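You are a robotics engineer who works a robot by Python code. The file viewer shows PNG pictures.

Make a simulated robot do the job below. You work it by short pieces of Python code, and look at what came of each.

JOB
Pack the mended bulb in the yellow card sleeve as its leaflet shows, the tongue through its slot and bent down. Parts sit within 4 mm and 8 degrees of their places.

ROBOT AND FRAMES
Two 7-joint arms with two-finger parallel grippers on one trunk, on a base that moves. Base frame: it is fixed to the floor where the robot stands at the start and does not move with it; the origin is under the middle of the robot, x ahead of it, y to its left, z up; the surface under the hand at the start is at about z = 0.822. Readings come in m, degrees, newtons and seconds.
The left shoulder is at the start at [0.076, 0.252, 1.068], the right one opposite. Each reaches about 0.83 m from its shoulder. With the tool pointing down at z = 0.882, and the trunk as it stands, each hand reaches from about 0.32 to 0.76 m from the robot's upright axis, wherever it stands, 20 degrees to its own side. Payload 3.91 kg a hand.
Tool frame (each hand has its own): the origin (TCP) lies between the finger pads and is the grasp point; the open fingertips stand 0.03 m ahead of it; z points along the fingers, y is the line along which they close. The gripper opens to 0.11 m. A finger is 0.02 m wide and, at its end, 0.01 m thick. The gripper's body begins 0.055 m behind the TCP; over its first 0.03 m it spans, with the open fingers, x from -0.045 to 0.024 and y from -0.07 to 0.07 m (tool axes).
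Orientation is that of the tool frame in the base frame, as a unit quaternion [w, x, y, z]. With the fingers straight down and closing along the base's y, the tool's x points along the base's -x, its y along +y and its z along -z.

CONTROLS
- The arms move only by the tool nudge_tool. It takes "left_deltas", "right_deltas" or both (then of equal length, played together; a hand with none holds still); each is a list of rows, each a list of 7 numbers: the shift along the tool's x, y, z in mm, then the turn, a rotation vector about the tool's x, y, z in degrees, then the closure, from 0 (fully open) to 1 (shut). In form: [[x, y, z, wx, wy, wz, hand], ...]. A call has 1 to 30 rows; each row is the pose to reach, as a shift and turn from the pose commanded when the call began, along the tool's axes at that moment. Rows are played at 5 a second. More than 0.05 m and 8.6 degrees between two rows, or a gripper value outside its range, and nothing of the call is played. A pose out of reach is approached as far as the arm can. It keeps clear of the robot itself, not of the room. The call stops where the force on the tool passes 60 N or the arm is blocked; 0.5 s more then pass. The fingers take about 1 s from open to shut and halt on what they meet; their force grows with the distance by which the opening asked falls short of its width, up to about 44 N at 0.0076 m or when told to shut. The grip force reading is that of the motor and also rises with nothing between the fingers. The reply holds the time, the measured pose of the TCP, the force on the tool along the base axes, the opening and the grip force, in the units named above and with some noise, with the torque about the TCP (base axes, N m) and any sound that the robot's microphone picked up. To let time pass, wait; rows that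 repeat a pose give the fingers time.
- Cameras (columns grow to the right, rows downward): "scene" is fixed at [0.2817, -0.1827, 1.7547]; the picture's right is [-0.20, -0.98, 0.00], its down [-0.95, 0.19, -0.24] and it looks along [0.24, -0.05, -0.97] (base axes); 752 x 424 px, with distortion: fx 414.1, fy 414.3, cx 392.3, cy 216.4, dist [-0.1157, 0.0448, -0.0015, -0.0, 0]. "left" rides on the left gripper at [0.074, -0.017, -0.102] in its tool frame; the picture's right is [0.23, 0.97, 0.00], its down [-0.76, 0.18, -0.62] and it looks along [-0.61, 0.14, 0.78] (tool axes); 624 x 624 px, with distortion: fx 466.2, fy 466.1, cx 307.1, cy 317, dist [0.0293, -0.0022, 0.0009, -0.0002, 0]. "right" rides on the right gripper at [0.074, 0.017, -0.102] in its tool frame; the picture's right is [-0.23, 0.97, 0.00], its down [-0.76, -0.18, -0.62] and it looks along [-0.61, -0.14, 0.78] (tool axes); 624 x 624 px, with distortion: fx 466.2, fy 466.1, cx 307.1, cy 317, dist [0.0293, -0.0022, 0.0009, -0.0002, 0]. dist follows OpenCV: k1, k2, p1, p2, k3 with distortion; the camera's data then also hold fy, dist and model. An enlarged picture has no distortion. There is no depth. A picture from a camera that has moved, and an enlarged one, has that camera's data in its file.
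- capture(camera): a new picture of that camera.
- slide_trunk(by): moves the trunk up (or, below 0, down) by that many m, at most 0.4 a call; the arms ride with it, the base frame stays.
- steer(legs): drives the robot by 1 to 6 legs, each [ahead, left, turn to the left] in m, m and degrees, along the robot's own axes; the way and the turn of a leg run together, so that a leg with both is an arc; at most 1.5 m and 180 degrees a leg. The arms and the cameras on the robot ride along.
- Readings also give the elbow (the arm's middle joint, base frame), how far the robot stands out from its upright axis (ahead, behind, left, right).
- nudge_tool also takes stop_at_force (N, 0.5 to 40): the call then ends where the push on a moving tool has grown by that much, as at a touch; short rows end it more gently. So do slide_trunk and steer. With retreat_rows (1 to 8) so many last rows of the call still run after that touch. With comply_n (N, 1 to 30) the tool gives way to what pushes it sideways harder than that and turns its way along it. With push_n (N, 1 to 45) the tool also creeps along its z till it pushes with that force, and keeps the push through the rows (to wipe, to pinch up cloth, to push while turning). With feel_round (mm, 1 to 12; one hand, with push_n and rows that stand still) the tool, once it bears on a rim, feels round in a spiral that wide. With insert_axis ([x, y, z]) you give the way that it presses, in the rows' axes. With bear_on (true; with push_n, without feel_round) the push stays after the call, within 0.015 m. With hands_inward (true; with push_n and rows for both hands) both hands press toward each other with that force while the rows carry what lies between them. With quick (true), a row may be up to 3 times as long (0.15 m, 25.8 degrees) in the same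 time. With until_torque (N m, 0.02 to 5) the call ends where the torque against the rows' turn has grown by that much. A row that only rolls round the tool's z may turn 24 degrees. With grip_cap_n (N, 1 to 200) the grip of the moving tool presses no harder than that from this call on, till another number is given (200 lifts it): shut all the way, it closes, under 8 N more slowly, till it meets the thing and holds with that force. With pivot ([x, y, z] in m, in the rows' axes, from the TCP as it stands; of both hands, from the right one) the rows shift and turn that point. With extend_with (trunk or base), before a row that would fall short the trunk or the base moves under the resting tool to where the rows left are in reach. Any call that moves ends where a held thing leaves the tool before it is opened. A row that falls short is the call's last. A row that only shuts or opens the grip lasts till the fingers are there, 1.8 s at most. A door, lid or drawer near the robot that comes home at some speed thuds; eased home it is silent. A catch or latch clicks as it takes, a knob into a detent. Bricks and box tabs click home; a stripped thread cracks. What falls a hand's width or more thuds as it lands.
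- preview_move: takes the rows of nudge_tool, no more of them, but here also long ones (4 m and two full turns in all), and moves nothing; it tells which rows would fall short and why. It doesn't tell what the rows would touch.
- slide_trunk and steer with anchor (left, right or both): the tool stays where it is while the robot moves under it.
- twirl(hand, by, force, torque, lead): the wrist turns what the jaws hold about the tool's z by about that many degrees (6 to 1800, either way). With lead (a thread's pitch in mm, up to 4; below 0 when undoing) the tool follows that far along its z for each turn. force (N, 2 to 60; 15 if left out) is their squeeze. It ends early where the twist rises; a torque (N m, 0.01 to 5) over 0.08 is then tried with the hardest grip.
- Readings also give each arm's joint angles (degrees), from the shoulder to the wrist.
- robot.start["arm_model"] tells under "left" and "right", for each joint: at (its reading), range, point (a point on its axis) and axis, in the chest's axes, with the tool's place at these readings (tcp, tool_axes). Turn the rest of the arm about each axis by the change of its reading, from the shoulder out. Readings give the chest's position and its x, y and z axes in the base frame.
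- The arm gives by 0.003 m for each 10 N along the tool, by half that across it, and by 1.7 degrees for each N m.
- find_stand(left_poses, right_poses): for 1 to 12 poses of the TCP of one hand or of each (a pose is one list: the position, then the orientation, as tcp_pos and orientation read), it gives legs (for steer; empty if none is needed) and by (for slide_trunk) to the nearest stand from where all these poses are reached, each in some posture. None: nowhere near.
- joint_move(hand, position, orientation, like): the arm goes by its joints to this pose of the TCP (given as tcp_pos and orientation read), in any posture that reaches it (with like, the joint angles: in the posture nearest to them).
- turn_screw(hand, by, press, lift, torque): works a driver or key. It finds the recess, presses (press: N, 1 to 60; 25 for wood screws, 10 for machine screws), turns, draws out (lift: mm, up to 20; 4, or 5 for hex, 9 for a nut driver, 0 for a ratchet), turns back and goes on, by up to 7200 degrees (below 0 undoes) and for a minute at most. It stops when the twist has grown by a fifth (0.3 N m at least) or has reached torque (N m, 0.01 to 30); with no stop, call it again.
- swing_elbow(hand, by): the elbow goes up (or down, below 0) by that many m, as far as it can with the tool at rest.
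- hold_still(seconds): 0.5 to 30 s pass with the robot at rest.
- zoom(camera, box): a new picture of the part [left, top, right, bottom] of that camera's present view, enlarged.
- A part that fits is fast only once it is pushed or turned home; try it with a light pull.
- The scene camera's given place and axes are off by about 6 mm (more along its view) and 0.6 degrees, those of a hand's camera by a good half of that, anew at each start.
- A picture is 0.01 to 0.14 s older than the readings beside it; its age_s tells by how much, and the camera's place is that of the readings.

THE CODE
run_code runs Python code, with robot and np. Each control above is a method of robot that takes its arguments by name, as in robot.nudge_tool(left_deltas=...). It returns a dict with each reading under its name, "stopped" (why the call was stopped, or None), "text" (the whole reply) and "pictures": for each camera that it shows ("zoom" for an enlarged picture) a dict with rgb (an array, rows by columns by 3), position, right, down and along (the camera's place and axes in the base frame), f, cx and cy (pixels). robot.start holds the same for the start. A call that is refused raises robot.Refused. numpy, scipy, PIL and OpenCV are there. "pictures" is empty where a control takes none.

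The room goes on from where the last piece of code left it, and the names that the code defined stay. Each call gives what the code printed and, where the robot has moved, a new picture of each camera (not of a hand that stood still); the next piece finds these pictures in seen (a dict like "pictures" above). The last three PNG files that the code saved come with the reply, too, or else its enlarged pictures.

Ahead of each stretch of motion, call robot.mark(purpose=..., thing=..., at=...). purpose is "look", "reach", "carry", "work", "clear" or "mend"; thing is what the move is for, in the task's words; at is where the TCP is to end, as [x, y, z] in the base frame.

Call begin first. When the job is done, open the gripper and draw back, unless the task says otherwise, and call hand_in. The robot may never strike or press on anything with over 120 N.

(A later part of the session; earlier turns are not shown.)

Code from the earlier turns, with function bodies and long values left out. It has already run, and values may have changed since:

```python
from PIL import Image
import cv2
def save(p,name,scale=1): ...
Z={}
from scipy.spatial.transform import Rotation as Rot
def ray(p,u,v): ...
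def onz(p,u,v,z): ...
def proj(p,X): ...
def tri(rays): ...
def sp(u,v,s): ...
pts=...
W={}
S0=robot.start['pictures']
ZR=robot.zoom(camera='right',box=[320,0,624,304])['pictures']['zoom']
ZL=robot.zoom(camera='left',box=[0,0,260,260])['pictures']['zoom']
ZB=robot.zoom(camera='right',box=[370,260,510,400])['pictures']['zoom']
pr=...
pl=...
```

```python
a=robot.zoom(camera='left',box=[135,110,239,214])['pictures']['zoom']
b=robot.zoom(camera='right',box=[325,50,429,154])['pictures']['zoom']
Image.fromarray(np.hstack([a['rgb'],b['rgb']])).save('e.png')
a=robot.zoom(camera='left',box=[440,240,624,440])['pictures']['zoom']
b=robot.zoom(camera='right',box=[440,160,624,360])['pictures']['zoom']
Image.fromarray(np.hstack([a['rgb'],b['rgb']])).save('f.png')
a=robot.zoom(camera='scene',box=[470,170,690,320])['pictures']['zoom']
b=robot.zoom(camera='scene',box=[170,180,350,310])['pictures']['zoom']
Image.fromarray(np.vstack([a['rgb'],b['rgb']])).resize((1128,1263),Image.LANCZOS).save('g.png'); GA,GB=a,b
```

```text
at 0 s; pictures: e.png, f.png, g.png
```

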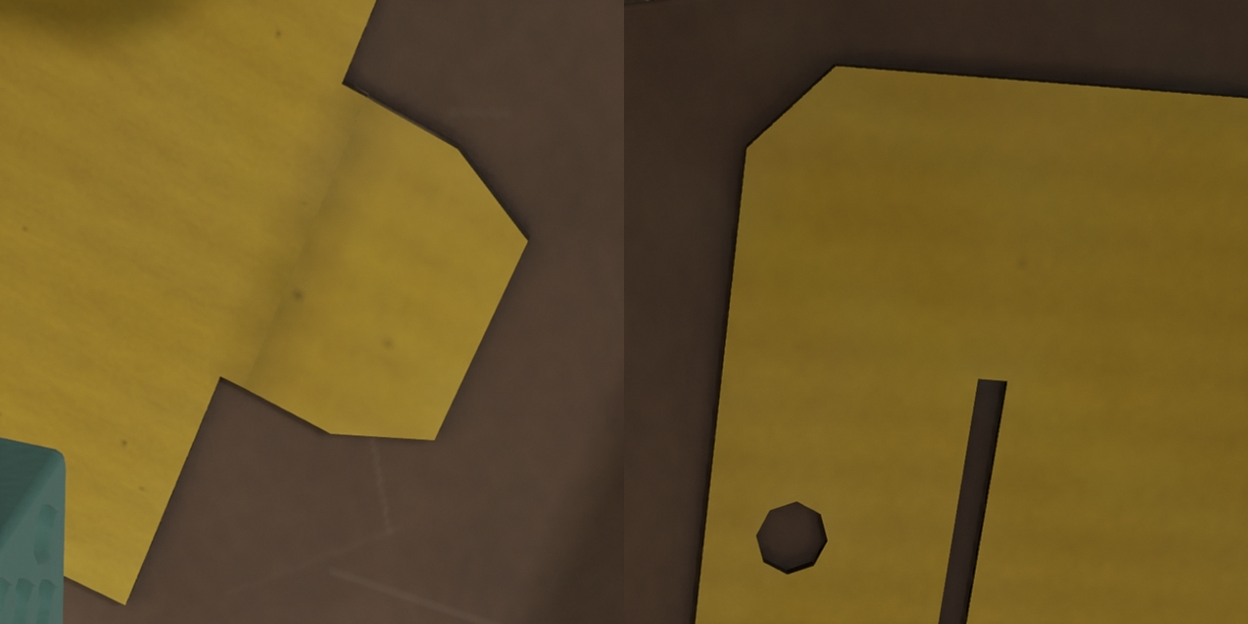

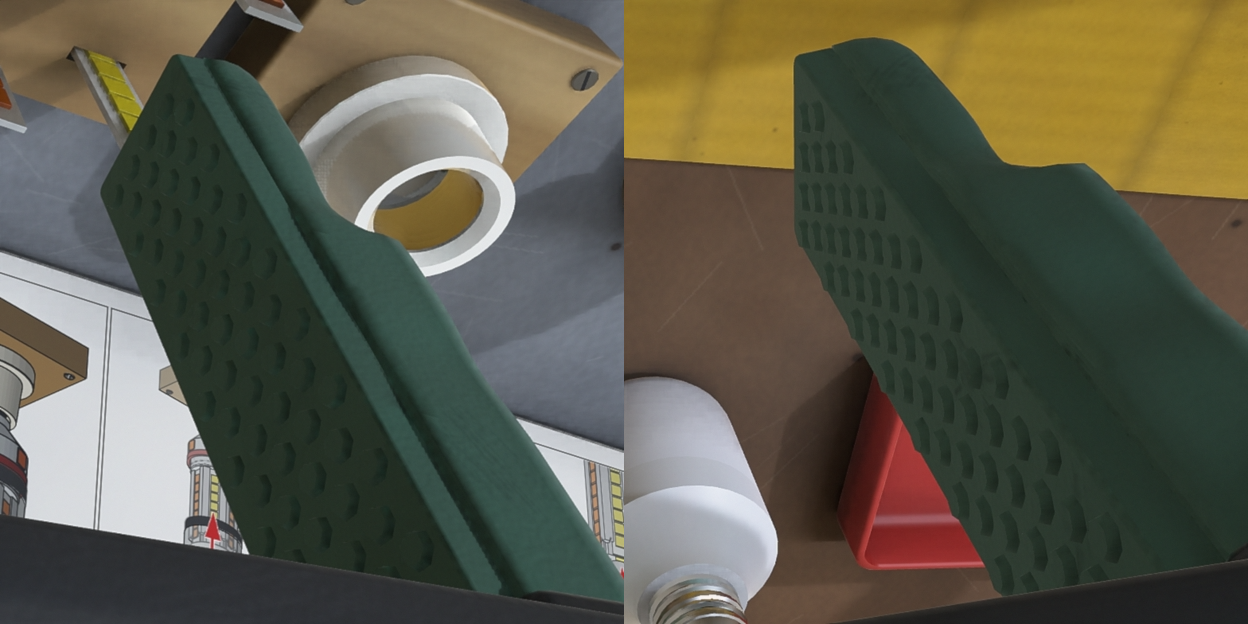

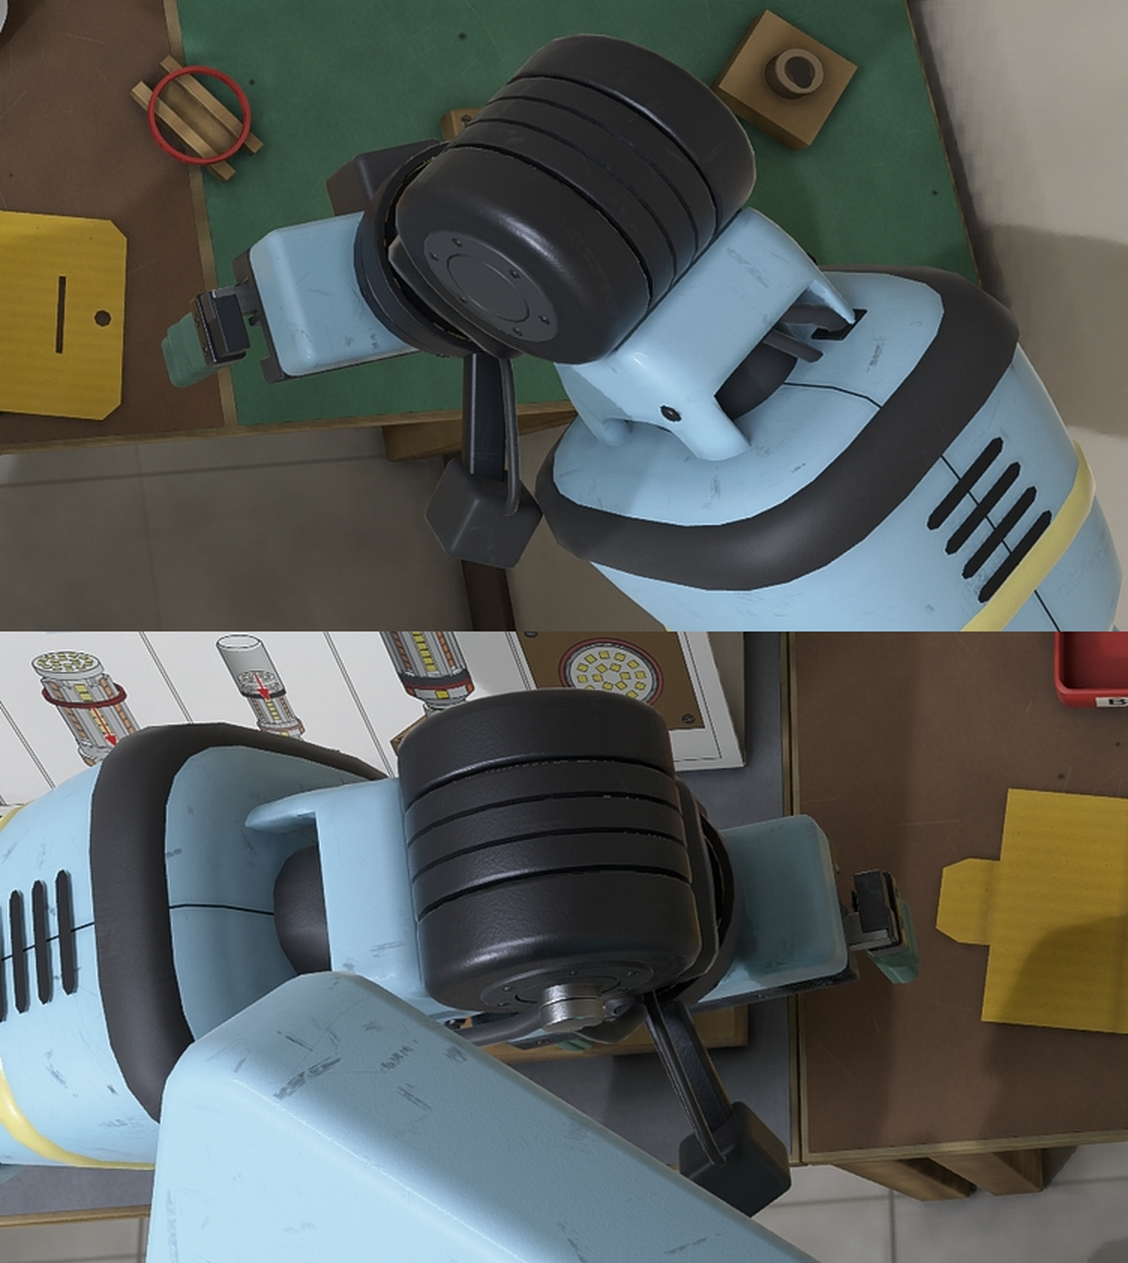

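```python
import time
from scipy.optimize import least_squares
def Rq(q): return Rot.from_quat([q[1],q[2],q[3],q[0]]).as_matrix()
def qR(R): x,y,z,w=Rot.from_matrix(R).as_quat(); return [float(w),float(x),float(y),float(z)]
st=robot.start
tiles=[];FZ={}
for h in ('left','right'):
    R=Rq(st[h+'_orientation']);P=np.array(st[h+'_tcp_pos']); row=[]
    for sy in (-1,1):
        c=proj(S0[h],P+R@np.array([0,sy*.055,.03]))
        p=robot.zoom(camera=h,box=[int(c[0]-52),int(c[1]-52),int(c[0]+52),int(c[1]+52)])['pictures']['zoom']; FZ[h,sy]=p
        im=np.clip(np.array(p['rgb']).astype(float)*1.5,0,255).astype(np.uint8).copy()
        for sx in (-1,1):
            q=proj(p,P+R@np.array([sx*.01,sy*.055,.03])); print(h,sy,sx,q); cv2.circle(im,tuple(int(round(t)) for t in q),3,(255,0,0),-1)
        row.append(im)
    tiles.append(np.hstack(row))
Image.fromarray(np.vstack(tiles)).save('fing.png')
sc=S0['scene']
for nm,(u,v),z in [('baseboard',(566,320),0),('baseboard2',(576,420),0),('green right',(672,200),.822),('green far right',(646,116),.822),('leaf L',(305,131),.822),('leaf R',(474,124),.822),('tray nl',(362,196),.822),('tray nr',(404,195),.822),('ring',(497,197),.84),('corn board',(295,207),.822)]:
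    print(nm,onz(sc,u,v,z))
for nm,(u,v),z in [('spot base',(107,184),.84),('spot head',(20,300),.92),('edge',(0,71),.822),('edge',(262,46),.822),('edge',(620,4),.822)]:
    print(nm,onz(S0['right'],u,v,z))
for nm,(u,v),z in [('rack',(362,135),.84),('rack2',(328,232),.84),('strip',(370,262),.89),('edge',(370,29),.822)]:
    print(nm,onz(S0['left'],u,v,z))
```

```text
left -1 -1 [313.1856 488.6395]
left -1 1 [310.3929 131.5092]
left 1 -1 [245.5993 456.7072]
left 1 1 [396.9939 166.2971]
right -1 -1 [386.1292 450.5077]
right -1 1 [234.063  165.1727]
right 1 -1 [318.7487 480.4746]
right 1 1 [318.4506 129.8655]
baseboard [ 0.1278 -0.8992  0.    ]
baseboard2 [-0.2683 -0.8314  0.    ]
green right [ 0.4152 -0.9128  0.822 ]
green far right [ 0.6437 -0.9286  0.822 ]
leaf L [ 0.7691 -0.0615  0.822 ]
leaf R [ 0.704 -0.476  0.822]
tray nl [ 0.5753 -0.1697  0.822 ]
tray nr [ 0.558  -0.2671  0.822 ]
ring [ 0.505  -0.4764  0.84  ]
corn board [ 0.5805 -0.0101  0.822 ]
spot base [ 0.3897 -0.6034  0.84  ]
spot head [ 0.4363 -0.6724  0.92  ]
edge [ 0.2977 -0.6469  0.822 ]
edge [ 0.325 -0.451  0.822]
edge [ 0.3589 -0.2026  0.822 ]
rack [0.4492 0.0059 0.84  ]
rack2 [0.5268 0.0021 0.84  ]
strip [0.5173 0.0284 0.89  ]
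edge [ 0.3905 -0.0056  0.822 ]
at 0 s; pictures: fing.png
```

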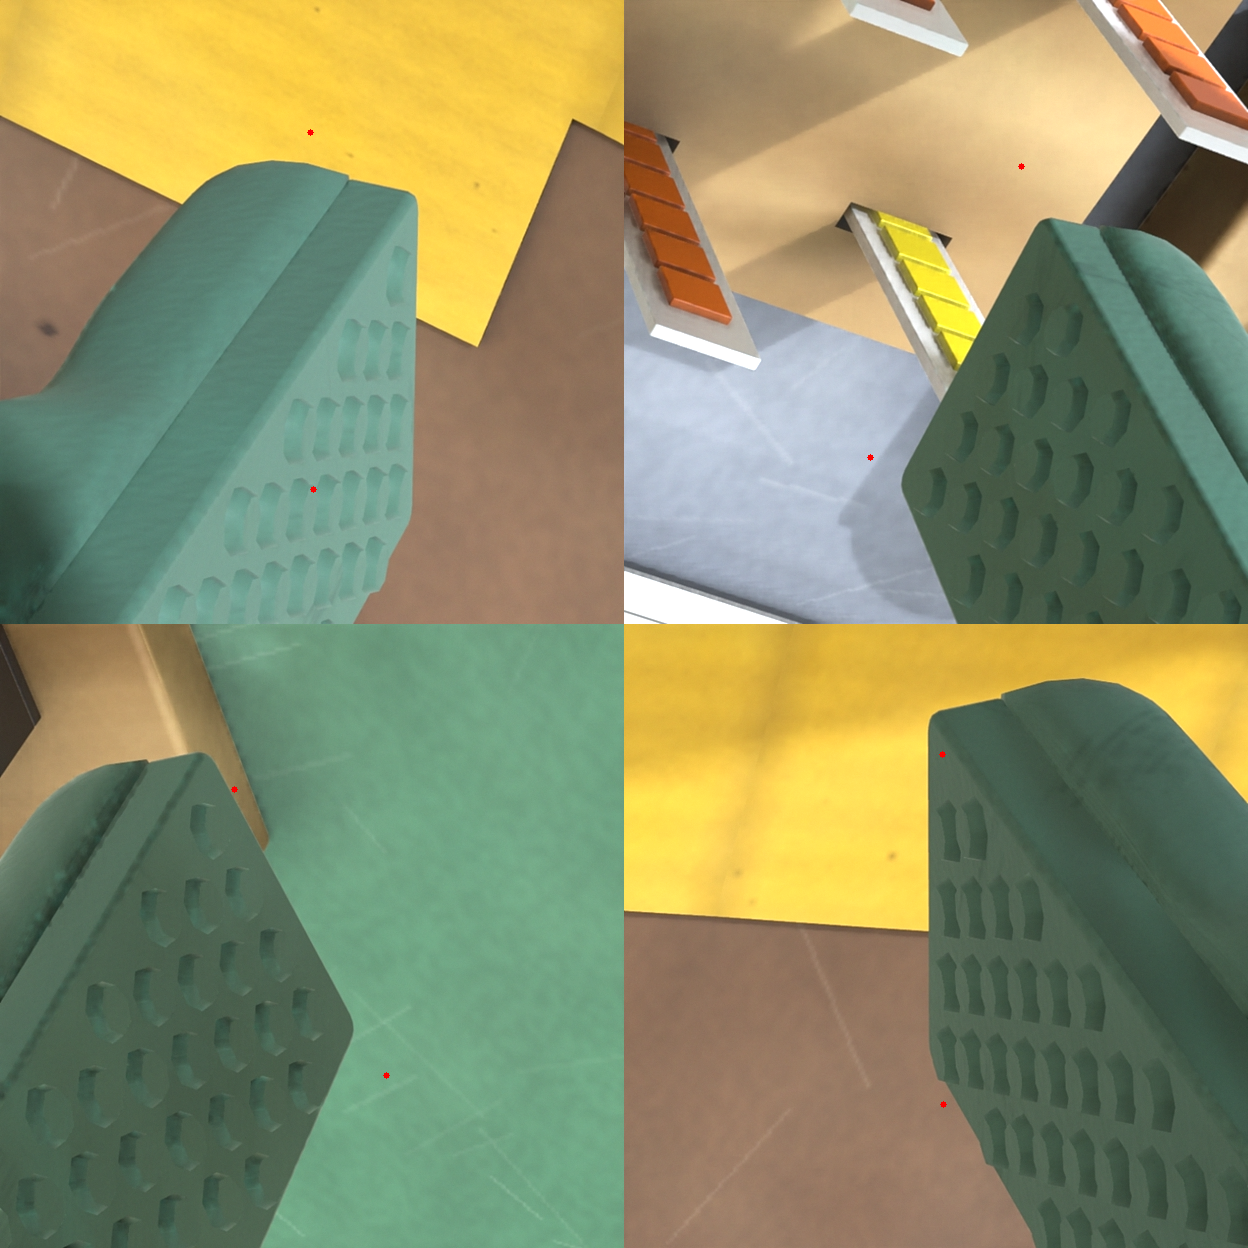

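```python
CAL={k:np.zeros(6) for k in ('scene','left','right')}
def meta(p): return {k:v for k,v in p.items() if k!='rgb'}
def fixc(p,c):
    q=dict(p); M=np.array([p['right'],p['down'],p['along']]).T
    U,_,Vt=np.linalg.svd(M); M=U@Vt
    q['position']=np.array(p['position'])+M@c[:3]; M=M@Rot.from_rotvec(c[3:]).as_matrix()
    q['right'],q['down'],q['along']=M.T; return q
def fix(p,cam): return fixc(p,CAL[cam])
OBS=[]  # cam, meta, name, uv, sigma_px
for k,uv in pts.items():
    if not k.startswith('edge'): OBS.append(('scene',meta(Z[1]),k,sp(*uv,1.7),2.0 if k[0]=='c' else .6))
for k,uv in pr.items(): OBS.append(('right',meta(ZR),k,sp(*uv,1.7),3 if k[0]=='c' else .7))
for k,uv in pl.items(): OBS.append(('left',meta(ZL),k,sp(*uv,1.7),4 if k[0]=='c' else .7))
FOBS=[]
for h,sy,sx,uv in [('left',-1,1,(417,193)),('left',-1,-1,(412,522)),('left',1,1,(419,216)),('left',1,-1,(276,484)),('right',-1,1,(207,126)),('right',-1,-1,(355,405)),('right',1,1,(305,88)),('right',1,-1,(305,426))]:
    FOBS.append((h,meta(FZ[h,sy]),np.array(st[h+'_tcp_pos']),Rq(st[h+'_orientation']),sx,sy*.055,uv))
ZC=[0.8235,0.001]
def bundle():
    names=sorted({o[2] for o in OBS}); cams=list(CAL)
    x0=np.concatenate([np.concatenate([CAL[c] for c in cams]),[.0095,.03,ZC[0]]]+[onz(fix(o[1],o[0]),*o[3],ZC[0])[:2] for o in [next(o for o in OBS if o[2]==n) for n in names]])
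    def res(x):
        C={c:x[6*i:6*i+6] for i,c in enumerate(cams)}; hw,tz,zc=x[18:21]; P=dict(zip(names,x[21:].reshape(-1,2))); r=[]
        for c in cams:
            s=1 if c=='scene' else .55
            r+=list(C[c][:3]/(np.array([.004,.004,.007])*s))+list(C[c][3:]/(np.radians(.45)*s))
        r+=[(hw-.01)/.001,(tz-.03)/.0007,(zc-ZC[0])/ZC[1]]
        for c,m,n,uv,s in OBS: r+=list((proj(fixc(m,C[c]),[*P[n],zc])-uv)/s)
        for c,m,Pp,R,sx,y,uv in FOBS: r+=list((proj(fixc(m,C[c]),Pp+R@np.array([sx*hw,y,tz]))-uv)/4)
        return np.array(r)
    s=least_squares(res,x0,x_scale=.001); x=s.x
    for i,c in enumerate(cams): CAL[c]=x[6*i:6*i+6]; print(c,CAL[c][:3]*1000,np.degrees(CAL[c][3:]))
    print('hw,tz,zc',x[18:21],'rms',np.sqrt(np.mean(s.fun**2)),'max',np.abs(s.fun).max())
    return {n:np.array([*p,x[20]]) for n,p in zip(names,x[21:].reshape(-1,2))}
PW=bundle()
U_=(PW['Dfar1']-PW['A_far'])+(PW['Dn1']-PW['A_near']); U_/=np.linalg.norm(U_); Z_=np.array([0,0,1.]); V_=np.cross(Z_,U_)
O_=(PW['c2f']+PW['c2n'])/2; O_[2]=.822
mid=(PW['A_far']+PW['A_near']+PW['Dfar1']+PW['Dn1'])/4; O_+=V_*((mid-O_)@V_)
FB=np.array([U_,V_,Z_]).T
def w2b(X): return (np.asarray(X)-O_)@FB*1000
def b2w(x): return O_+np.asarray(x,float)@FB.T/1000
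print(O_,U_,V_,np.degrees(np.arctan2(V_[1],V_[0])))
for k in PW: print(k,np.round(w2b(PW[k]),1))
for uv in [(0,71),(262,46),(620,4)]: print('edge',w2b(onz(fix(S0['right'],'right'),*uv,.822)))
print('edge',w2b(onz(fix(S0['left'],'left'),370,29,.822)))
```

```text
scene [-0.0478 -1.7705  6.0507] [0.291  0.114  0.3424]
left [-2.8368 -1.4565 -5.2343] [-0.0029 -0.132  -0.2503]
right [1.0561 2.1203 1.326 ] [-0.0279  0.055  -0.0794]
hw,tz,zc [0.0096 0.0301 0.8234] rms 0.3695942027908438 max 1.3595524140466264
[ 0.4543 -0.248   0.822 ] [-0.2914 -0.9566  0.    ] [ 0.9566 -0.2914  0.    ] -16.940572154311596
A_far [-130.    57.6    1.4]
A_near [-130.   -57.6    1.4]
Dfar1 [157.5  57.7   1.4]
Dfar2 [167.5  47.7   1.4]
Dn1 [157.6 -57.7   1.4]
Dn2 [167.5 -47.7   1.4]
c1f [-66.1  57.8   1.4]
c1n [-64.6 -57.8   1.4]
c2f [-0.2 57.8  1.4]
c2n [  0.2 -57.5   1.4]
c3f [65.9 57.7  1.4]
c3n [ 65.8 -57.6   1.4]
hole [155.5  -0.1   1.4]
slot_fl [129.8  22.1   1.4]
slot_fr [133.4  22.1   1.4]
slot_nl [129.8 -22.1   1.4]
slot_nr [133.5 -22.1   1.4]
t_f [-145.3   21.1    1.4]
t_n [-145.2  -21.1    1.4]
t_root_f [-130.1   21.     1.4]
t_root_n [-130.2  -21.     1.4]
tip_f [-157.2   15.     1.4]
tip_n [-157.   -14.8    1.4]
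edge [426.0562 -30.5188   0.    ]
edge [230.6148 -61.8966   0.    ]
edge [ -17.0004 -102.2296    0.    ]
edge [-207.7583 -133.1968    0.    ]
at 0 s; pictures: none, as the robot has not moved
```

```python
def circfit(obs,x0):
    def res(x):
        r=[]
        for p,uvs in obs:
            for uv in uvs:
                X=w2b(onz(p,*uv,.822+x[2]/1000)); r.append(np.hypot(X[0]-x[0],X[1]-x[1])-x[3])
        return r
    s=least_squares(res,x0); return s.x,np.abs(s.fun).max()
zs=fix(Z[2],'scene'); zb=fix(ZB,'right')
ring=circfit([(zs,[sp(*q,1.7) for q in [(511,400),(778,403),(640,525),(640,275),(540,478),(740,492),(550,311)]]),(zb,[sp(*q,1.5) for q in [(268,555),(690,495),(520,372),(340,660),(660,580),(330,441),(640,404)]])],[70,160,65,30]); print('ring',ring)
cu,cv_=ring[0][:2]
def onaxis(p,uv,r=0):
    f=lambda z:[np.hypot(*(w2b(onz(p,*uv,.822+z[0]/1000))[:2]-[cu,cv_]))-r]
    s=least_squares(f,[130]); return s.x,s.fun
print('top',onaxis(zs,sp(668,321,1.7)))
print('cone top',circfit([(zs,[sp(*q,1.7) for q in [(584,368),(726,372),(652,434)]]),(zb,[sp(*q,1.5) for q in [(391,640),(625,597),(525,539),(430,572)]])],[70,160,85,15]))
print('batt',w2b(onz(zs,*sp(547,195,1.7),.822)))
print('tray',w2b(onz(fix(sc,'scene'),362,196,.822)),w2b(onz(fix(sc,'scene'),404,195,.822)))
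print('ring',w2b([.505,-.4764,.84]),'spot',w2b([.39,-.603,.84]),w2b([.436,-.672,.92]),'leaf',w2b([.769,-.06,.822]),w2b([.704,-.476,.822]),'rack',w2b([.449,.006,.84]),w2b([.527,.002,.84]),'corn',w2b([.58,-.01,.822]))
AM=robot.start['arm_model']
def fk(h,q,stt,full=False):
    m=AM[h]; R=np.eye(3); t=np.zeros(3); Ps=[];As=[]
    for i in range(7):
        a=np.array(m['axis'][i]);a/=np.linalg.norm(a); p=np.array(m['point'][i])
        Ps.append(R@p+t);As.append(R@a)
        th=np.radians(q[i]-m['at'][i]);K=np.array([[0,-a[2],a[1]],[a[2],0,-a[0]],[-a[1],a[0],0]])
        Ri=np.eye(3)+np.sin(th)*K+(1-np.cos(th))*K@K
        t=t+R@(p-Ri@p); R=R@Ri
    C=np.array(stt['chest axes']).T; c=np.array(stt['chest position'])
    P=C@(R@np.array(m['tcp'])+t)+c; Rt=C@R@np.array(m['tool_axes']).T
    if full: return P,Rt,np.array(Ps)@C.T+c,np.array(As)@C.T
    return P,Rt
def ik(h,P,R,q0,stt,it=60):
    q=np.array(q0,float); rg=np.array(AM[h]['range']); lo,hi=rg[:,0]+2,rg[:,1]-2
    def res(q):
        p,r=fk(h,q,stt); return np.concatenate([(p-P)*1000,np.degrees(Rot.from_matrix(r@R.T).as_rotvec())*3,.01*(q-q0),.5*((q-rg.mean(1))/(rg[:,1]-rg[:,0])*2)**6])
    s=least_squares(res,np.clip(q,lo+.1,hi-.1),bounds=(lo,hi),max_nfev=it)
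    return s.x,np.linalg.norm(s.fun[:6])
for h in ('left','right'): print(fk(h,st[h+'_joint angles'],st,True)[:3])
```

```text
ring (array([ 55.2428, 159.3136,  61.3325,  29.3493]), np.float64(0.5290034779709245))
top (array([106.8139]), array([0.117]))
cone top (array([ 55.403 , 159.7099,  79.9018,  15.5779]), np.float64(0.2771238143767576))
batt [ 33.4271 233.1869   0.    ]
tray [-108.3207  100.2529    0.    ] [-10.4692 111.3969   0.    ]
ring [203.7515 115.0405  18.    ] spot [358.3666  41.9193  18.    ] [410.9691 106.0284  98.    ] leaf [-271.5041  246.2544    0.    ] [145.3843 305.2888   0.    ] rack [-241.3987  -79.0911   18.    ] [-260.2999   -3.3102   18.    ] corn [-264.2638   50.8866    0.    ]
(array([ 0.4298, -0.0381,  1.069 ]), array([[-1.0001,  0.0002,  0.0008],
       [ 0.0002,  1.    , -0.    ],
       [-0.0008, -0.    , -1.0001]]), array([[ 0.0754,  0.1829,  1.0687],
       [ 0.0754,  0.2529,  1.0687],
       [ 0.1727,  0.2602,  1.09  ],
       [ 0.3996,  0.249 ,  1.1496],
       [ 0.4291,  0.1587,  1.1889],
       [ 0.4297, -0.0381,  1.2591],
       [ 0.4298, -0.0381,  1.2041]]))
(array([ 0.3482, -0.4224,  1.1144]), array([[-1.    ,  0.001 ,  0.0007],
       [ 0.001 ,  1.    , -0.0008],
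       [-0.0007, -0.0007, -1.    ]]), array([[ 0.0754, -0.1811,  1.0687],
       [ 0.0754, -0.2511,  1.0687],
       [ 0.0719, -0.3443,  1.1045],
       [ 0.09  , -0.5571,  1.2021],
       [ 0.1791, -0.5301,  1.2454],
       [ 0.3481, -0.4223,  1.3045],
       [ 0.3481, -0.4223,  1.2495]]))
at 0 s; pictures: none, as the robot has not moved
```

```python
R0=np.array([[0,-1,0],[-1,0,0],[0,0,-1.]]).T
def rot(ax,a): return Rot.from_rotvec(np.radians(a)*np.eye(3)['uvz'.index(ax)]).as_matrix()
def ori(right=0,back=0,yaw=0): return rot('v',right)@rot('u',back)@rot('z',yaw)@R0
def pose(pt,Rb,at=(0,0,30)):
    "tool point 'at' (mm, tool axes) is put on pt (mm, blank frame); returns TCP pose in base frame"
    return b2w(np.array(pt,float)-Rb@np.array(at,float)),FB@Rb
def interp(a,b,n):
    rv=Rot.from_matrix(b[1]@a[1].T).as_rotvec()
    return [(a[0]+(b[0]-a[0])*t,Rot.from_rotvec(rv*t).as_matrix()@a[1]) for t in np.linspace(0,1,n+1)[1:]]
def chain(h,named,stt):
    q=np.array(stt[h+'_joint angles']); cur=fk(h,q,stt); out={}
    for nm,ps in named:
        for pp in interp(cur,ps,5): q,e=ik(h,*pp,q,stt)
        cur=ps; f=fk(h,q,stt,True); out[nm]=q
        print(h,nm,np.round(q),'err %.1f'%e,'elbow',np.round(f[2][3],2),'wrist',np.round(f[2][5],2))
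    return out
Lp=[('pinch%d'%t,pose(rot('v',t)@[-142,0,0],ori(t,0,-90))) for t in (0,20,35,45,55)]+[('under',pose([-45,-30,15],ori(0,55))),('holdB',pose([0,-30,10],ori(0,55)))]
Rp=[('holdC',pose([50,10,8],ori(40))),('A0',pose([28,20,112],ori())),('A1',pose([75,20,55],ori())),('D0',pose([143,0,0],ori(3))),('D1',pose([98,0,73],ori(23))),('D2',pose([66,0,80],ori())),('wipe',pose([33,0,40],ori())),('bulb',pose([55,159,83],ori())),('ins0',pose([33,-145,32],ori(0,90))),('ins1',pose([33,-30,32],ori(0,90))),('ins0b',pose([33,-145,32],ori(0,60))),('ins1b',pose([33,-30,32],ori(0,60)))]
a=chain('left',Lp,st); b=chain('right',Rp,st)
def standat(x,y,hd,stt=st):
    Rz=rot('z',hd); s=dict(stt); s['chest position']=Rz@np.array(stt['chest position'])+[x,y,0]; s['chest axes']=(Rz@np.array(stt['chest axes']).T).T; return s
for sd in [(-.1,-.05,-17)]:
    print(sd); s=standat(*sd); a=chain('left',Lp,s); b=chain('right',Rp,s)
```

```text
left pinch0 [ 145.   -9. -121.   95.  -90.   51. -170.] err 76.3 elbow [0.38 0.18 1.18] wrist [ 0.41 -0.08  1.02]
left pinch20 [ 139.  -15. -107.   84.  -90.   85. -170.] err 90.7 elbow [0.38 0.14 1.15] wrist [ 0.39 -0.15  1.06]
left pinch35 [ 136.  -21. -101.   76.  -91.  102. -170.] err 104.9 elbow [0.37 0.11 1.14] wrist [ 0.38 -0.2   1.08]
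left pinch45 [ 134.  -21.  -97.   76.  -93.  109. -170.] err 121.1 elbow [0.37 0.11 1.13] wrist [ 0.37 -0.2   1.1 ]
left pinch55 [ 134.  -21.  -95.   77.  -94.  113. -170.] err 144.0 elbow [0.37 0.11 1.13] wrist [ 0.36 -0.2   1.1 ]
left under [ 116.  -16. -105.  101. -151.   93.  -73.] err 0.0 elbow [0.39 0.13 1.03] wrist [ 0.27 -0.14  0.96]
left holdB [ 103.  -21.  -98.   93. -162.   96.  -85.] err 1.7 elbow [0.36 0.11 0.97] wrist [ 0.25 -0.18  0.96]
right holdC [-10. 104.  22. 117. 129. -40.  28.] err 0.0 elbow [ 0.16 -0.57  1.12] wrist [ 0.41 -0.43  1.  ]
right A0 [ -7. 134.  39. 114. 118. -70.  64.] err 0.0 elbow [ 0.25 -0.48  1.24] wrist [ 0.47 -0.28  1.15]
right A1 [-15. 122.  41. 117. 105. -72.  64.] err 0.0 elbow [ 0.23 -0.52  1.19] wrist [ 0.45 -0.33  1.1 ]
right D0 [-13. 105.  34. 122.  95. -71.  58.] err 0.0 elbow [ 0.17 -0.57  1.12] wrist [ 0.41 -0.4   1.04]
right D1 [ -7.  98.  40. 121. 111. -70.  50.] err 0.0 elbow [ 0.13 -0.58  1.1 ] wrist [ 0.4  -0.42  1.1 ]
right D2 [-10. 122.  42. 121. 108. -74.  67.] err 0.0 elbow [ 0.22 -0.52  1.2 ] wrist [ 0.44 -0.31  1.12]
right wipe [-21. 126.  47. 120. 103. -70.  73.] err 0.0 elbow [ 0.26 -0.51  1.18] wrist [ 0.44 -0.28  1.08]
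right bulb [-33. 134.  60.  81. 109. -81.  46.] err 0.0 elbow [ 0.31 -0.47  1.16] wrist [ 0.59 -0.35  1.13]
right ins0 [ -64.  127.    7.  142.  -77. -113.  124.] err 113.7 elbow [ 0.27 -0.52  1.02] wrist [ 0.14 -0.32  0.82]
right ins1 [ -64.  129.   32.  142.  -43. -113.  123.] err 41.9 elbow [ 0.29 -0.5   1.02] wrist [ 0.22 -0.25  0.85]
right ins0b [ -64.  136.    9.  142.  -56. -113.  140.] err 143.4 elbow [ 0.32 -0.48  1.01] wrist [ 0.16 -0.3   0.82]
right ins1b [ -50.  145.   48.  142.   27. -113.  137.] err 61.7 elbow [ 0.36 -0.42  1.09] wrist [ 0.29 -0.17  0.94]
(-0.1, -0.05, -17)
left pinch0 [ 155.   10. -145.  104.  -92.   35. -170.] err 79.9 elbow [0.33 0.12 1.23] wrist [ 0.4  -0.08  1.01]
left pinch20 [ 147.    9. -124.   96.  -90.   76. -170.] err 92.9 elbow [0.35 0.11 1.19] wrist [ 0.38 -0.17  1.05]
left pinch35 [ 140.    4. -114.   86.  -90.   99. -170.] err 102.0 elbow [0.35 0.07 1.16] wrist [ 0.37 -0.22  1.07]
left pinch45 [ 138.   -1. -110.   79.  -90.  110. -170.] err 109.6 elbow [0.34 0.04 1.15] wrist [ 0.36 -0.26  1.07]
left pinch55 [ 140.   -8. -114.   74.  -87.  113. -170.] err 119.6 elbow [0.33 0.01 1.16] wrist [ 0.35 -0.29  1.07]
left under [ 125.   14. -112.  114. -150.   87.  -67.] err 0.0 elbow [0.38 0.12 1.08] wrist [ 0.27 -0.14  0.96]
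left holdB [ 132.    2. -119.  108. -143.   83.  -59.] err 0.0 elbow [0.36 0.06 1.11] wrist [ 0.25 -0.19  0.96]
right holdC [-64. 145.  87.  81. 119. -56.  34.] err 0.9 elbow [ 0.13 -0.56  1.04] wrist [ 0.41 -0.43  1.  ]
right A0 [-50. 145.  90.  96.  95. -73.  62.] err 88.5 elbow [ 0.12 -0.56  1.11] wrist [ 0.36 -0.36  1.14]
right A1 [-56. 145.  90.  93.  91. -77.  58.] err 60.4 elbow [ 0.13 -0.56  1.08] wrist [ 0.38 -0.38  1.09]
right D0 [-61. 145.  90.  87.  89. -83.  52.] err 10.9 elbow [ 0.13 -0.56  1.05] wrist [ 0.4  -0.4   1.04]
right D1 [-50. 144.  83.  84. 113. -71.  45.] err 0.0 elbow [ 0.12 -0.56  1.1 ] wrist [ 0.4  -0.42  1.1 ]
right D2 [-53. 145.  90.  96.  93. -79.  61.] err 58.0 elbow [ 0.13 -0.56  1.1 ] wrist [ 0.37 -0.36  1.11]
right wipe [-58. 145.  90.  99.  89. -72.  64.] err 76.0 elbow [ 0.13 -0.56  1.07] wrist [ 0.36 -0.35  1.07]
right bulb [-55. 145.  90.  82.  89. -60.  48.] err 138.1 elbow [ 0.13 -0.56  1.08] wrist [ 0.41 -0.43  1.09]
right ins0 [-64. 145.  50. 142. -29. -95. 113.] err 76.3 elbow [ 0.12 -0.56  1.02] wrist [ 0.1  -0.28  0.89]
right ins1 [-64. 145.  60. 127. -22. -83. 113.] err 60.8 elbow [ 0.12 -0.56  1.02] wrist [ 0.19 -0.29  0.89]
right ins0b [-64. 145.  73. 142.  16. -90. 107.] err 51.5 elbow [ 0.12 -0.56  1.03] wrist [ 0.14 -0.25  0.98]
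right ins1b [-64. 145.  77. 127.  16. -79. 101.] err 37.5 elbow [ 0.12 -0.56  1.03] wrist [ 0.22 -0.27  0.97]
at 0 s; pictures: none, as the robot has not moved
```

```python
def ik2(h,P,R,q0,stt,it=40):
    q=np.array(q0,float); rg=np.array(AM[h]['range']); lo,hi=rg[:,0]+2,rg[:,1]-2; mid=rg.mean(1); hw=(rg[:,1]-rg[:,0])/2
    for i in range(it):
        p,r,Ps,As=fk(h,q,stt,True)
        e=np.concatenate([P-p,.2*Rot.from_matrix(R@r.T).as_rotvec()])
        J=np.vstack([np.cross(As,p-Ps).T,.2*As.T])
        Jp=J.T@np.linalg.inv(J@J.T+1e-5*np.eye(6))
        dq=np.degrees(Jp@e)
        if i<it-4:
            n=np.linalg.svd(J)[2][-1]; g=-((q-mid)/hw)**5/hw*1500; dq+=n*np.clip(n@g,-2,2)
        m=np.abs(dq).max()
        if m>8: dq*=8/m
        q=np.clip(q+dq,lo,hi)
    return q,np.linalg.norm(e)*1000
def chain2(h,named,stt,q0,verbose=True):
    q=np.array(q0,float); cur=fk(h,q,stt); out={}; rg=np.array(AM[h]['range']); worst=999
    for nm,ps in named:
        for pp in interp(cur,ps,6): q,e=ik2(h,*pp,q,stt,14)
        cur=ps; f=fk(h,q,stt,True); out[nm]=q; mg=np.minimum(q-rg[:,0],rg[:,1]-q).min()-e; worst=min(worst,mg)
        if verbose: print(h,nm,np.round(q),'err %.1f mg %.0f'%(e,mg),'elbow',np.round(f[2][3],2),'wrist',np.round(f[2][5],2))
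    return out,worst
Lp=[('pinch%d'%t,pose(rot('v',t)@[-142,0,0],ori(t,0,90))) for t in (0,20,40)]+[('edge',pose([-110,-38,0],ori())),('up',pose([20,-38,125],ori())),('under',pose([-45,-30,15],ori(0,55))),('holdB',pose([0,-30,10],ori(0,55)))]
qL0=st['left_joint angles']; qR0=st['right_joint angles']
for sd in [(-.12,-.05,-17),(-.12,-.1,-17),(-.16,-.08,-17)]:
    print(sd); s=standat(*sd); a=chain2('left',Lp,s,qL0); b=chain2('right',Rp,s,[100,40,-60,100,100,-70,40])
```

```text
(-0.12, -0.05, -17)
left pinch0 [124.  21. -99.  74. -86.  83. -38.] err 0.0 mg 32 elbow [0.36 0.16 1.08] wrist [ 0.5  -0.11  1.04]
left pinch20 [ 132.    7. -107.   64.  -85.   97.  -36.] err 0.0 mg 18 elbow [0.35 0.09 1.12] wrist [ 0.47 -0.19  1.08]
left pinch40 [ 134.  -11. -116.   45.  -87.  110.  -42.] err 0.0 mg 5 elbow [ 0.3  -0.01  1.12] wrist [ 0.44 -0.28  1.08]
left edge [ 124.   21.  -98.   83.  -87.   83. -118.] err 0.0 mg 32 elbow [0.36 0.16 1.08] wrist [ 0.45 -0.13  1.04]
left up [ 136.   -1.  -94.   61.  -76.   93. -118.] err 0.0 mg 22 elbow [0.32 0.04 1.14] wrist [ 0.41 -0.26  1.17]
left under [ 126.   14. -114.  112. -149.   83.  -67.] err 0.0 mg 15 elbow [0.36 0.13 1.08] wrist [ 0.27 -0.14  0.96]
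left holdB [ 127.    6. -114.  105. -146.   83.  -65.] err 0.0 mg 18 elbow [0.35 0.08 1.08] wrist [ 0.25 -0.19  0.96]
right holdC [100.  29. -65.  74.  99. -72.  37.] err 0.0 mg 43 elbow [ 0.12 -0.53  0.97] wrist [ 0.41 -0.43  1.  ]
right A0 [131.   7. -90.  56.  97. -96.  49.] err 0.0 mg 19 elbow [ 0.19 -0.42  1.12] wrist [ 0.47 -0.28  1.15]
right A1 [126.  15. -93.  64.  95. -90.  49.] err 0.0 mg 25 elbow [ 0.18 -0.46  1.09] wrist [ 0.45 -0.33  1.1 ]
right D0 [120.  29. -91.  77.  91. -85.  48.] err 0.0 mg 30 elbow [ 0.13 -0.53  1.06] wrist [ 0.41 -0.4   1.04]
right D1 [118.  32. -79.  78. 101. -82.  46.] err 0.0 mg 33 elbow [ 0.12 -0.54  1.06] wrist [ 0.4  -0.42  1.1 ]
right D2 [129.  16. -92.  70.  96. -92.  53.] err 0.0 mg 23 elbow [ 0.17 -0.47  1.11] wrist [ 0.44 -0.31  1.12]
right wipe [125.  12. -93.  67.  94. -89.  55.] err 0.0 mg 26 elbow [ 0.18 -0.45  1.09] wrist [ 0.44 -0.28  1.08]
right bulb [126. -12. -88.   6.  89. -93.  18.] err 68.9 mg -65 elbow [ 0.21 -0.31  1.09] wrist [ 0.52 -0.33  1.12]
right ins0 [ 168.  -21.  -88.    4.   87. -113. -170.] err 753.6 mg -752 elbow [ 0.12 -0.23  1.29] wrist [ 0.34 -0.19  1.5 ]
right ins1 [ 106.  -21. -101.    4.   76.  -67. -170.] err 579.4 mg -577 elbow [ 0.2  -0.26  0.98] wrist [ 0.5  -0.24  0.91]
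right ins0b [  68.  -21. -101.    4.   78.  -73. -170.] err 710.9 mg -709 elbow [ 0.08 -0.22  0.82] wrist [ 0.28 -0.17  0.59]
right ins1b [  33.  -21.  -96.    4.   83.  -77. -170.] err 983.9 mg -982 elbow [-0.08 -0.17  0.77] wrist [-0.04 -0.08  0.48]
(-0.12, -0.1, -17)
left pinch0 [124.  29. -98.  81. -87.  83. -38.] err 0.0 mg 32 elbow [0.36 0.16 1.08] wrist [ 0.5  -0.11  1.04]
left pinch20 [ 134.   16. -108.   75.  -86.   96.  -34.] err 0.0 mg 19 elbow [0.35 0.09 1.13] wrist [ 0.47 -0.19  1.08]
left pinch40 [ 139.   -1. -119.   62.  -84.  107.  -36.] err 0.0 mg 8 elbow [ 0.33 -0.    1.15] wrist [ 0.44 -0.28  1.08]
left edge [ 124.   29.  -98.   90.  -88.   83. -119.] err 0.0 mg 32 elbow [0.36 0.16 1.08] wrist [ 0.45 -0.13  1.04]
left up [ 136.    8.  -94.   74.  -76.   92. -115.] err 0.0 mg 23 elbow [0.34 0.04 1.15] wrist [ 0.41 -0.26  1.17]
left under [ 125.   23. -113.  120. -153.   85.  -69.] err 0.0 mg 11 elbow [0.36 0.13 1.07] wrist [ 0.27 -0.14  0.96]
left holdB [ 127.   14. -115.  115. -150.   85.  -65.] err 0.0 mg 14 elbow [0.36 0.07 1.09] wrist [ 0.25 -0.19  0.96]
right holdC [100.  25. -67.  77.  96. -70.  43.] err 0.0 mg 45 elbow [ 0.13 -0.56  0.96] wrist [ 0.41 -0.43  1.  ]
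right A0 [131.   1. -90.  54.  97. -95.  53.] err 0.0 mg 20 elbow [ 0.2  -0.44  1.12] wrist [ 0.47 -0.28  1.15]
right A1 [126.  10. -93.  64.  95. -90.  54.] err 0.0 mg 25 elbow [ 0.19 -0.49  1.09] wrist [ 0.45 -0.33  1.1 ]
right D0 [120.  24. -92.  79.  91. -85.  54.] err 0.0 mg 30 elbow [ 0.15 -0.56  1.06] wrist [ 0.41 -0.4   1.04]
right D1 [118.  28. -79.  81.  99. -80.  52.] err 0.0 mg 35 elbow [ 0.14 -0.58  1.05] wrist [ 0.4  -0.42  1.1 ]
right D2 [129.  11. -92.  69.  97. -92.  58.] err 0.0 mg 23 elbow [ 0.18 -0.49  1.11] wrist [ 0.44 -0.31  1.12]
right wipe [125.   6. -93.  65.  94. -89.  59.] err 0.0 mg 26 elbow [ 0.2  -0.46  1.09] wrist [ 0.44 -0.28  1.08]
right bulb [126. -11. -87.  17.  89. -92.  28.] err 66.4 mg -54 elbow [ 0.21 -0.37  1.09] wrist [ 0.52 -0.34  1.12]
right ins0 [  85.   13. -105.  123.  -44. -113.   88.] err 7.9 mg -6 elbow [ 0.11 -0.48  0.86] wrist [ 0.1  -0.17  0.85]
right ins1 [ 55.   9. -61. 109. -55. -70.  67.] err 0.0 mg 32 elbow [ 0.01 -0.43  0.77] wrist [ 0.21 -0.21  0.85]
right ins0b [ 40.  -6. -54. 131. -43. -95.  33.] err 0.0 mg 13 elbow [-0.04 -0.32  0.75] wrist [ 0.12 -0.18  0.96]
right ins1b [ 60.  -0. -49. 114. -24. -92.  43.] err 0.0 mg 23 elbow [ 0.05 -0.39  0.79] wrist [ 0.23 -0.22  0.96]
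(-0.16, -0.08, -17)
left pinch0 [124.  22. -98.  66. -85.  84. -46.] err 0.0 mg 31 elbow [0.32 0.14 1.07] wrist [ 0.5  -0.11  1.04]
left pinch20 [ 131.    9. -107.   58.  -88.   96.  -43.] err 0.0 mg 19 elbow [0.31 0.07 1.11] wrist [ 0.47 -0.19  1.08]
left pinch40 [ 132.   -8. -115.   40.  -92.  109.  -49.] err 0.0 mg 6 elbow [ 0.27 -0.02  1.11] wrist [ 0.44 -0.28  1.08]
left edge [ 124.   23.  -97.   77.  -87.   84. -126.] err 0.0 mg 31 elbow [0.32 0.15 1.07] wrist [ 0.45 -0.13  1.04]
left up [ 135.    2.  -95.   58.  -77.   93. -124.] err 0.0 mg 22 elbow [0.29 0.03 1.14] wrist [ 0.41 -0.26  1.17]
left under [ 123.   22. -110.  111. -153.   79.  -75.] err 0.0 mg 11 elbow [0.32 0.14 1.07] wrist [ 0.27 -0.14  0.96]
left holdB [ 125.   14. -113.  105. -150.   79.  -71.] err 0.0 mg 14 elbow [0.32 0.09 1.07] wrist [ 0.25 -0.19  0.96]
right holdC [103.  19. -65.  61.  98. -73.  34.] err 0.0 mg 42 elbow [ 0.11 -0.51  0.98] wrist [ 0.41 -0.43  1.  ]
right A0 [129.  -9. -87.  28.  92. -97.  37.] err 0.0 mg 14 elbow [ 0.17 -0.36  1.11] wrist [ 0.47 -0.28  1.15]
right A1 [125.   3. -90.  45.  92. -92.  42.] err 0.0 mg 23 elbow [ 0.16 -0.43  1.09] wrist [ 0.45 -0.33  1.1 ]
right D0 [119.  19. -90.  64.  90. -86.  45.] err 0.0 mg 29 elbow [ 0.12 -0.51  1.05] wrist [ 0.41 -0.4   1.04]
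right D1 [119.  22. -78.  66. 100. -83.  43.] err 0.0 mg 32 elbow [ 0.11 -0.53  1.06] wrist [ 0.4  -0.42  1.1 ]
right D2 [128.   6. -91.  53.  95. -93.  48.] err 0.0 mg 22 elbow [ 0.16 -0.44  1.1 ] wrist [ 0.44 -0.31  1.12]
right wipe [124.   0. -91.  48.  92. -91.  48.] err 0.0 mg 23 elbow [ 0.17 -0.41  1.08] wrist [ 0.44 -0.28  1.08]
right bulb [125. -11. -88.  15.  89. -92.  26.] err 107.6 mg -96 elbow [ 0.17 -0.35  1.09] wrist [ 0.48 -0.33  1.11]
right ins0 [  91.   15. -106.  119.  -36. -110.   94.] err 0.0 mg 5 elbow [ 0.09 -0.48  0.89] wrist [ 0.1  -0.17  0.85]
right ins1 [ 63.  11. -62. 103. -50. -69.  72.] err 0.0 mg 34 elbow [ 0.   -0.43  0.79] wrist [ 0.21 -0.21  0.85]
right ins0b [ 49.  -2. -51. 126. -34. -96.  37.] err 0.0 mg 18 elbow [-0.04 -0.34  0.76] wrist [ 0.12 -0.18  0.96]
right ins1b [ 68.   3. -49. 107. -16. -89.  48.] err 0.0 mg 26 elbow [ 0.04 -0.4   0.81] wrist [ 0.23 -0.22  0.96]
at 0 s; pictures: none, as the robot has not moved
```

```python
Lq=dict(chain2('left',Lp,standat(-.12,-.1,-17),qL0,False)[0]); Rq0=dict(chain2('right',Rp,standat(-.12,-.1,-17),[100,40,-60,100,100,-70,40],False)[0]); Rq0['bulb']=Rq0['A1']
def marg(h,ps,q0,s):
    q,e=ik2(h,*ps,q0,s,30); rg=np.array(AM[h]['range']); return np.minimum(q-rg[:,0],rg[:,1]-q).min()-e
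t0=time.time(); out=[]
for x in (-.04,-.08,-.12,-.16):
  for y in (-.05,-.1,-.15):
    for hd in (0,-8,-17):
        s=standat(x,y,hd)
        m=[marg('left',dict(Lp)[k],Lq[k],s) for k in ('pinch40','up','under','holdB')]+[marg('right',dict(Rp)[k],Rq0[k],s) for k in ('A0','bulb','ins0','ins1','ins0b')]
        out.append((x,y,hd,*m))
for o in sorted(out,key=lambda o:-min(o[4:9]))[:16]: print(o[:3],np.round(o[3:]))
print(time.time()-t0)
pl7=lambda ps:[*map(float,ps[0]),*qR(ps[1])]
r=robot.find_stand(left_poses=[pl7(p) for k,p in Lp],right_poses=[pl7(p) for k,p in Rp if k not in('ins0b','ins1b')]); print(r['text'])
```

```text
(-0.04, -0.05, -17) [  7.  24.  20.  21.  22.  20.   7.  18. -43.]
(-0.04, -0.1, -8) [  7.  20.  15.  18.  22.  22.   9.  16. -33.]
(-0.04, -0.1, -17) [ 9. 25. 14. 20. 23. 19. 12. 22.  2.]
(-0.08, -0.1, -8) [ 6. 19. 13. 16. 22. 20. 12. 21. -2.]
(-0.04, -0.05, -8) [  2.  11.  18.  14.  21.  21.   3.  12. -85.]
(-0.04, -0.15, -8) [10. 25. 10. 15. 23. 22. 16. 21.  5.]
(-0.04, -0.15, 0) [ 8. 18. 10. 13. 22. 22. 13. 16. -8.]
(-0.12, -0.15, 0) [ 3. 13.  9. 12. 21. 20. 18. 26.  8.]
(-0.08, -0.15, 0) [ 7. 17.  9. 12. 22. 21. 15. 21.  4.]
(-0.04, -0.1, 0) [-10.   9.  14.  15.  21.  22.   6.  11. -65.]
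(-0.08, -0.15, -8) [ 9. 24.  9. 13. 22. 20. 18. 27.  9.]
(-0.08, -0.05, -8) [-27.   9.  16.  17.  21.  20.   6.  17. -46.]
(-0.08, -0.1, 0) [-47.   6.  13.  15.  21.  21.   8.  16. -38.]
(-0.04, -0.15, -17) [10. 25.  6. 12. 23. 12. 19. 27.  9.]
(-0.12, -0.1, 0) [-121.   -5.   12.   14.   21.   20.   11.   21.   -5.]
(-0.12, -0.1, -8) [  5.  17.  12.  15.  21. -15.  16.  28.   7.]
2.3092315196990967
legs: [[0.0, -0.225, 0.0]]
by: 0.1
at 0 s; pictures: scene
```

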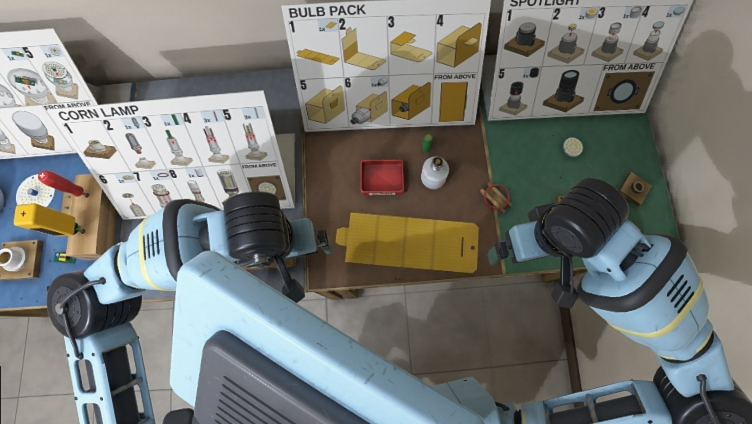

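```python
LF=robot.zoom(camera='scene',box=[385,76,440,124])['pictures']['zoom']; print(meta(LF))
im=Image.fromarray(LF['rgb']).crop((200,40,560,400)).resize((1080,1080),Image.LANCZOS)
im=Image.fromarray(np.clip(np.array(im)*1.9,0,255).astype(np.uint8)); im.save('lf.png')
```

```text
{'position': array([ 0.2817, -0.1827,  1.7547]), 'right': array([-0.1995, -0.9799,  0.    ]), 'down': array([-0.9501,  0.1934, -0.2449]), 'along': array([ 0.24  , -0.0489, -0.9695]), 'f': 3528.5, 'cx': 201.2, 'cy': 1211.1, 'age_s': 0.094}
at 0 s; pictures: lf.png
```

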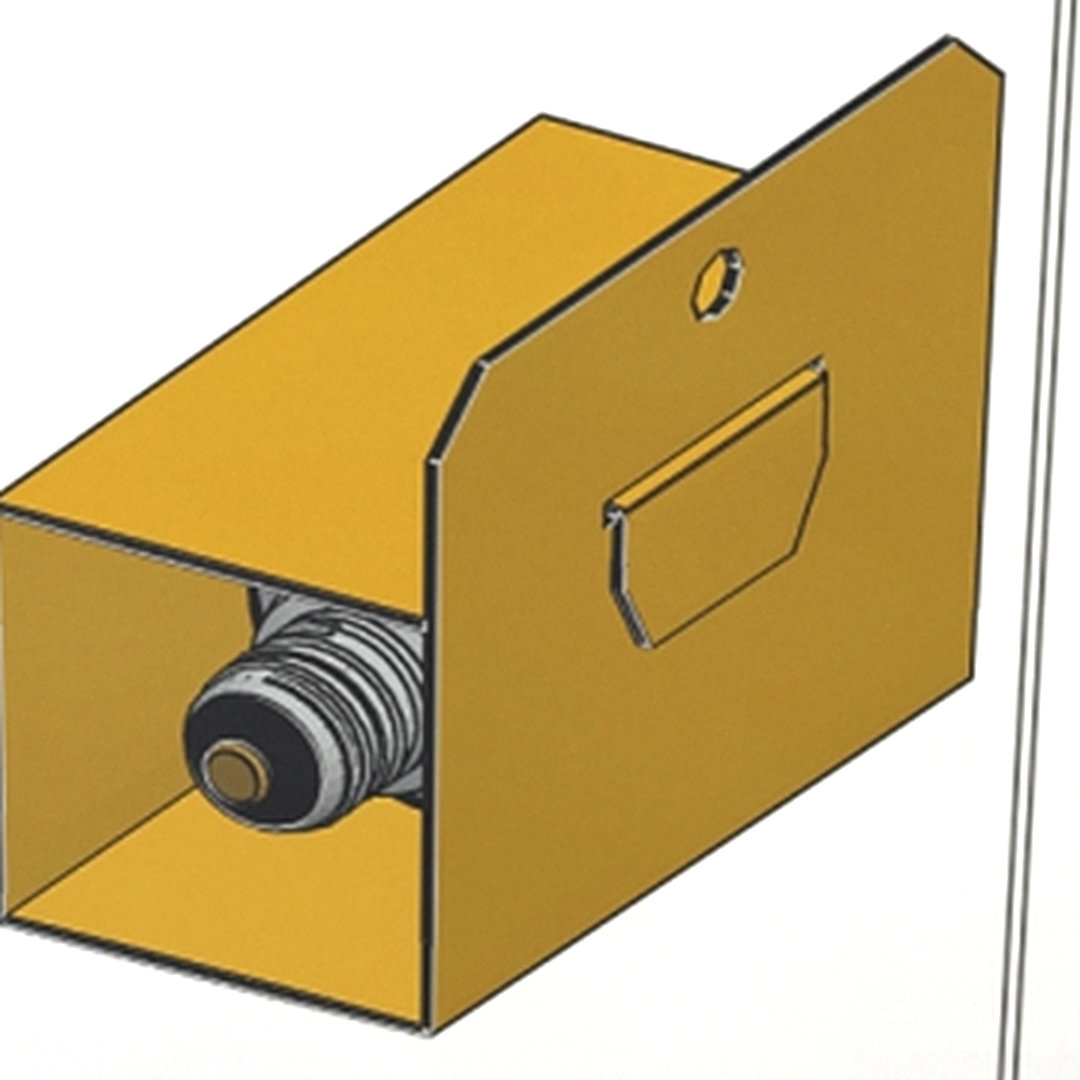

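```python
X3=np.array([(.75,-57.6,1.5),(0,-57.6,66.5),(0,57.6,67.2),(66,-57.6,.75),(66.75,57.6,.75),(66,-57.6,92.3),(66,-47.7,102.3),(66,47.7,102.3),(66.75,57.6,92.3),(66.75,0,90.3)])
x2=np.array([(10,914),(-8,503),(541,116),(427,1030),(971,679),(432,461),(483,364),(950,40),(1003,75),(718,285)])
A=[]
for X,(a,b) in zip(X3/100,x2/1000):
    h=[*X,1]; A.append([*h,0,0,0,0,*(-a*np.array(h))]); A.append([0,0,0,0,*h,*(-b*np.array(h))])
Pm=np.linalg.svd(np.array(A))[2][-1].reshape(3,4)
def pj(X): y=Pm@[*(np.array(X)/100),1]; return y[:2]/y[2]*1000
print(np.round([pj(X)-x for X,x in zip(X3,x2)],1).T)
s=least_squares(lambda x:pj([33,x[0],x[1]])-[233,773],[-50,32]); print('cap tip v,z',s.x,s.fun)
s=least_squares(lambda x:np.concatenate([pj([x[0],-15,x[1]])-[651,647],pj([x[0],15,x[1]])-[795,551]]),[70,42]); print('tongue tip outer u,z',s.x,s.fun)
s=least_squares(lambda x:np.concatenate([pj([x[0],-21,x[1]])-[626,513],pj([x[0],21,x[1]])-[829,378]]),[70,42]); print('tongue top outer u,z',s.x,s.fun)
```

```text
[[-1.4  0.6  0.9  1.5 -0.5  1.5 -1.5  1.2 -0.4 -1.9]
 [-1.3  1.6 -0.2  0.6  0.1  0.1 -1.2 -0.8  0.8  0.3]]
cap tip v,z [-53.7616  31.7476] [-0.  0.]
tongue tip outer u,z [69.2264 42.9757] [ 0.4561 -0.1483 -0.4527  0.1408]
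tongue top outer u,z [69.1143 66.7161] [ 0.0505  1.1342 -0.0501 -1.1111]
at 0 s; pictures: none, as the robot has not moved
```

```python
def show(r,hs=('left','right')):
    global st
    st=r
    if r.get('stopped'): print('STOPPED',r['stopped'])
    for h in hs:
        R=FB.T@Rq(r[h+'_orientation']); P=w2b(r[h+'_tcp_pos'])
        print(h,'tip',np.round(P+30*R[:,2],1),'z',np.round(R[:,2],3),'y',np.round(R[:,1],3),'F',np.round(np.array(r[h+'_contact_force'])@FB,1),'M',np.round(np.array(r[h+'_moment'])@FB,2),'w',r[h+'_width'],r[h+'_finger_force'],'q',np.round(r[h+'_joint angles']))
    extra=[l for l in r['text'].split('\n') if not any(l.startswith(k) for k in robot.start.keys())]
    if extra: print(extra)
robot.mark(purpose='reach',thing='yellow card sleeve',at=[float(x) for x in pose([50,10,8],ori(40))[0]])
r=robot.steer(legs=[[-0.064,-0.119,-11]]); show(r); print(r['robot x, y, heading'],r['chest position'],r['stands out'])
```

```text
left tip [  27.2 -116.3  217.9] z [-0.     0.002 -1.   ] y [-0.995 -0.101  0.   ] F [ 0.8  0.  -0.3] M [0.   0.03 0.02] w 0.1102 0.1 q [134.   4. -71.  90. -77. 110. -90.]
right tip [ 418.7 -159.6  261.8] z [-0.002  0.002 -1.   ] y [-0.995 -0.099  0.002] F [ 0.4  0.  -0.8] M [0.02 0.05 0.01] w 0.11 0.0 q [  38.  111.   24.  114.  123. -106.   33.]
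[-0.0785, -0.1131, -11.1] [-0.0208, -0.1291, 1.0791] [0.487, 0.311, 0.317, 0.637]
at 2 s; pictures: scene, right, left
```

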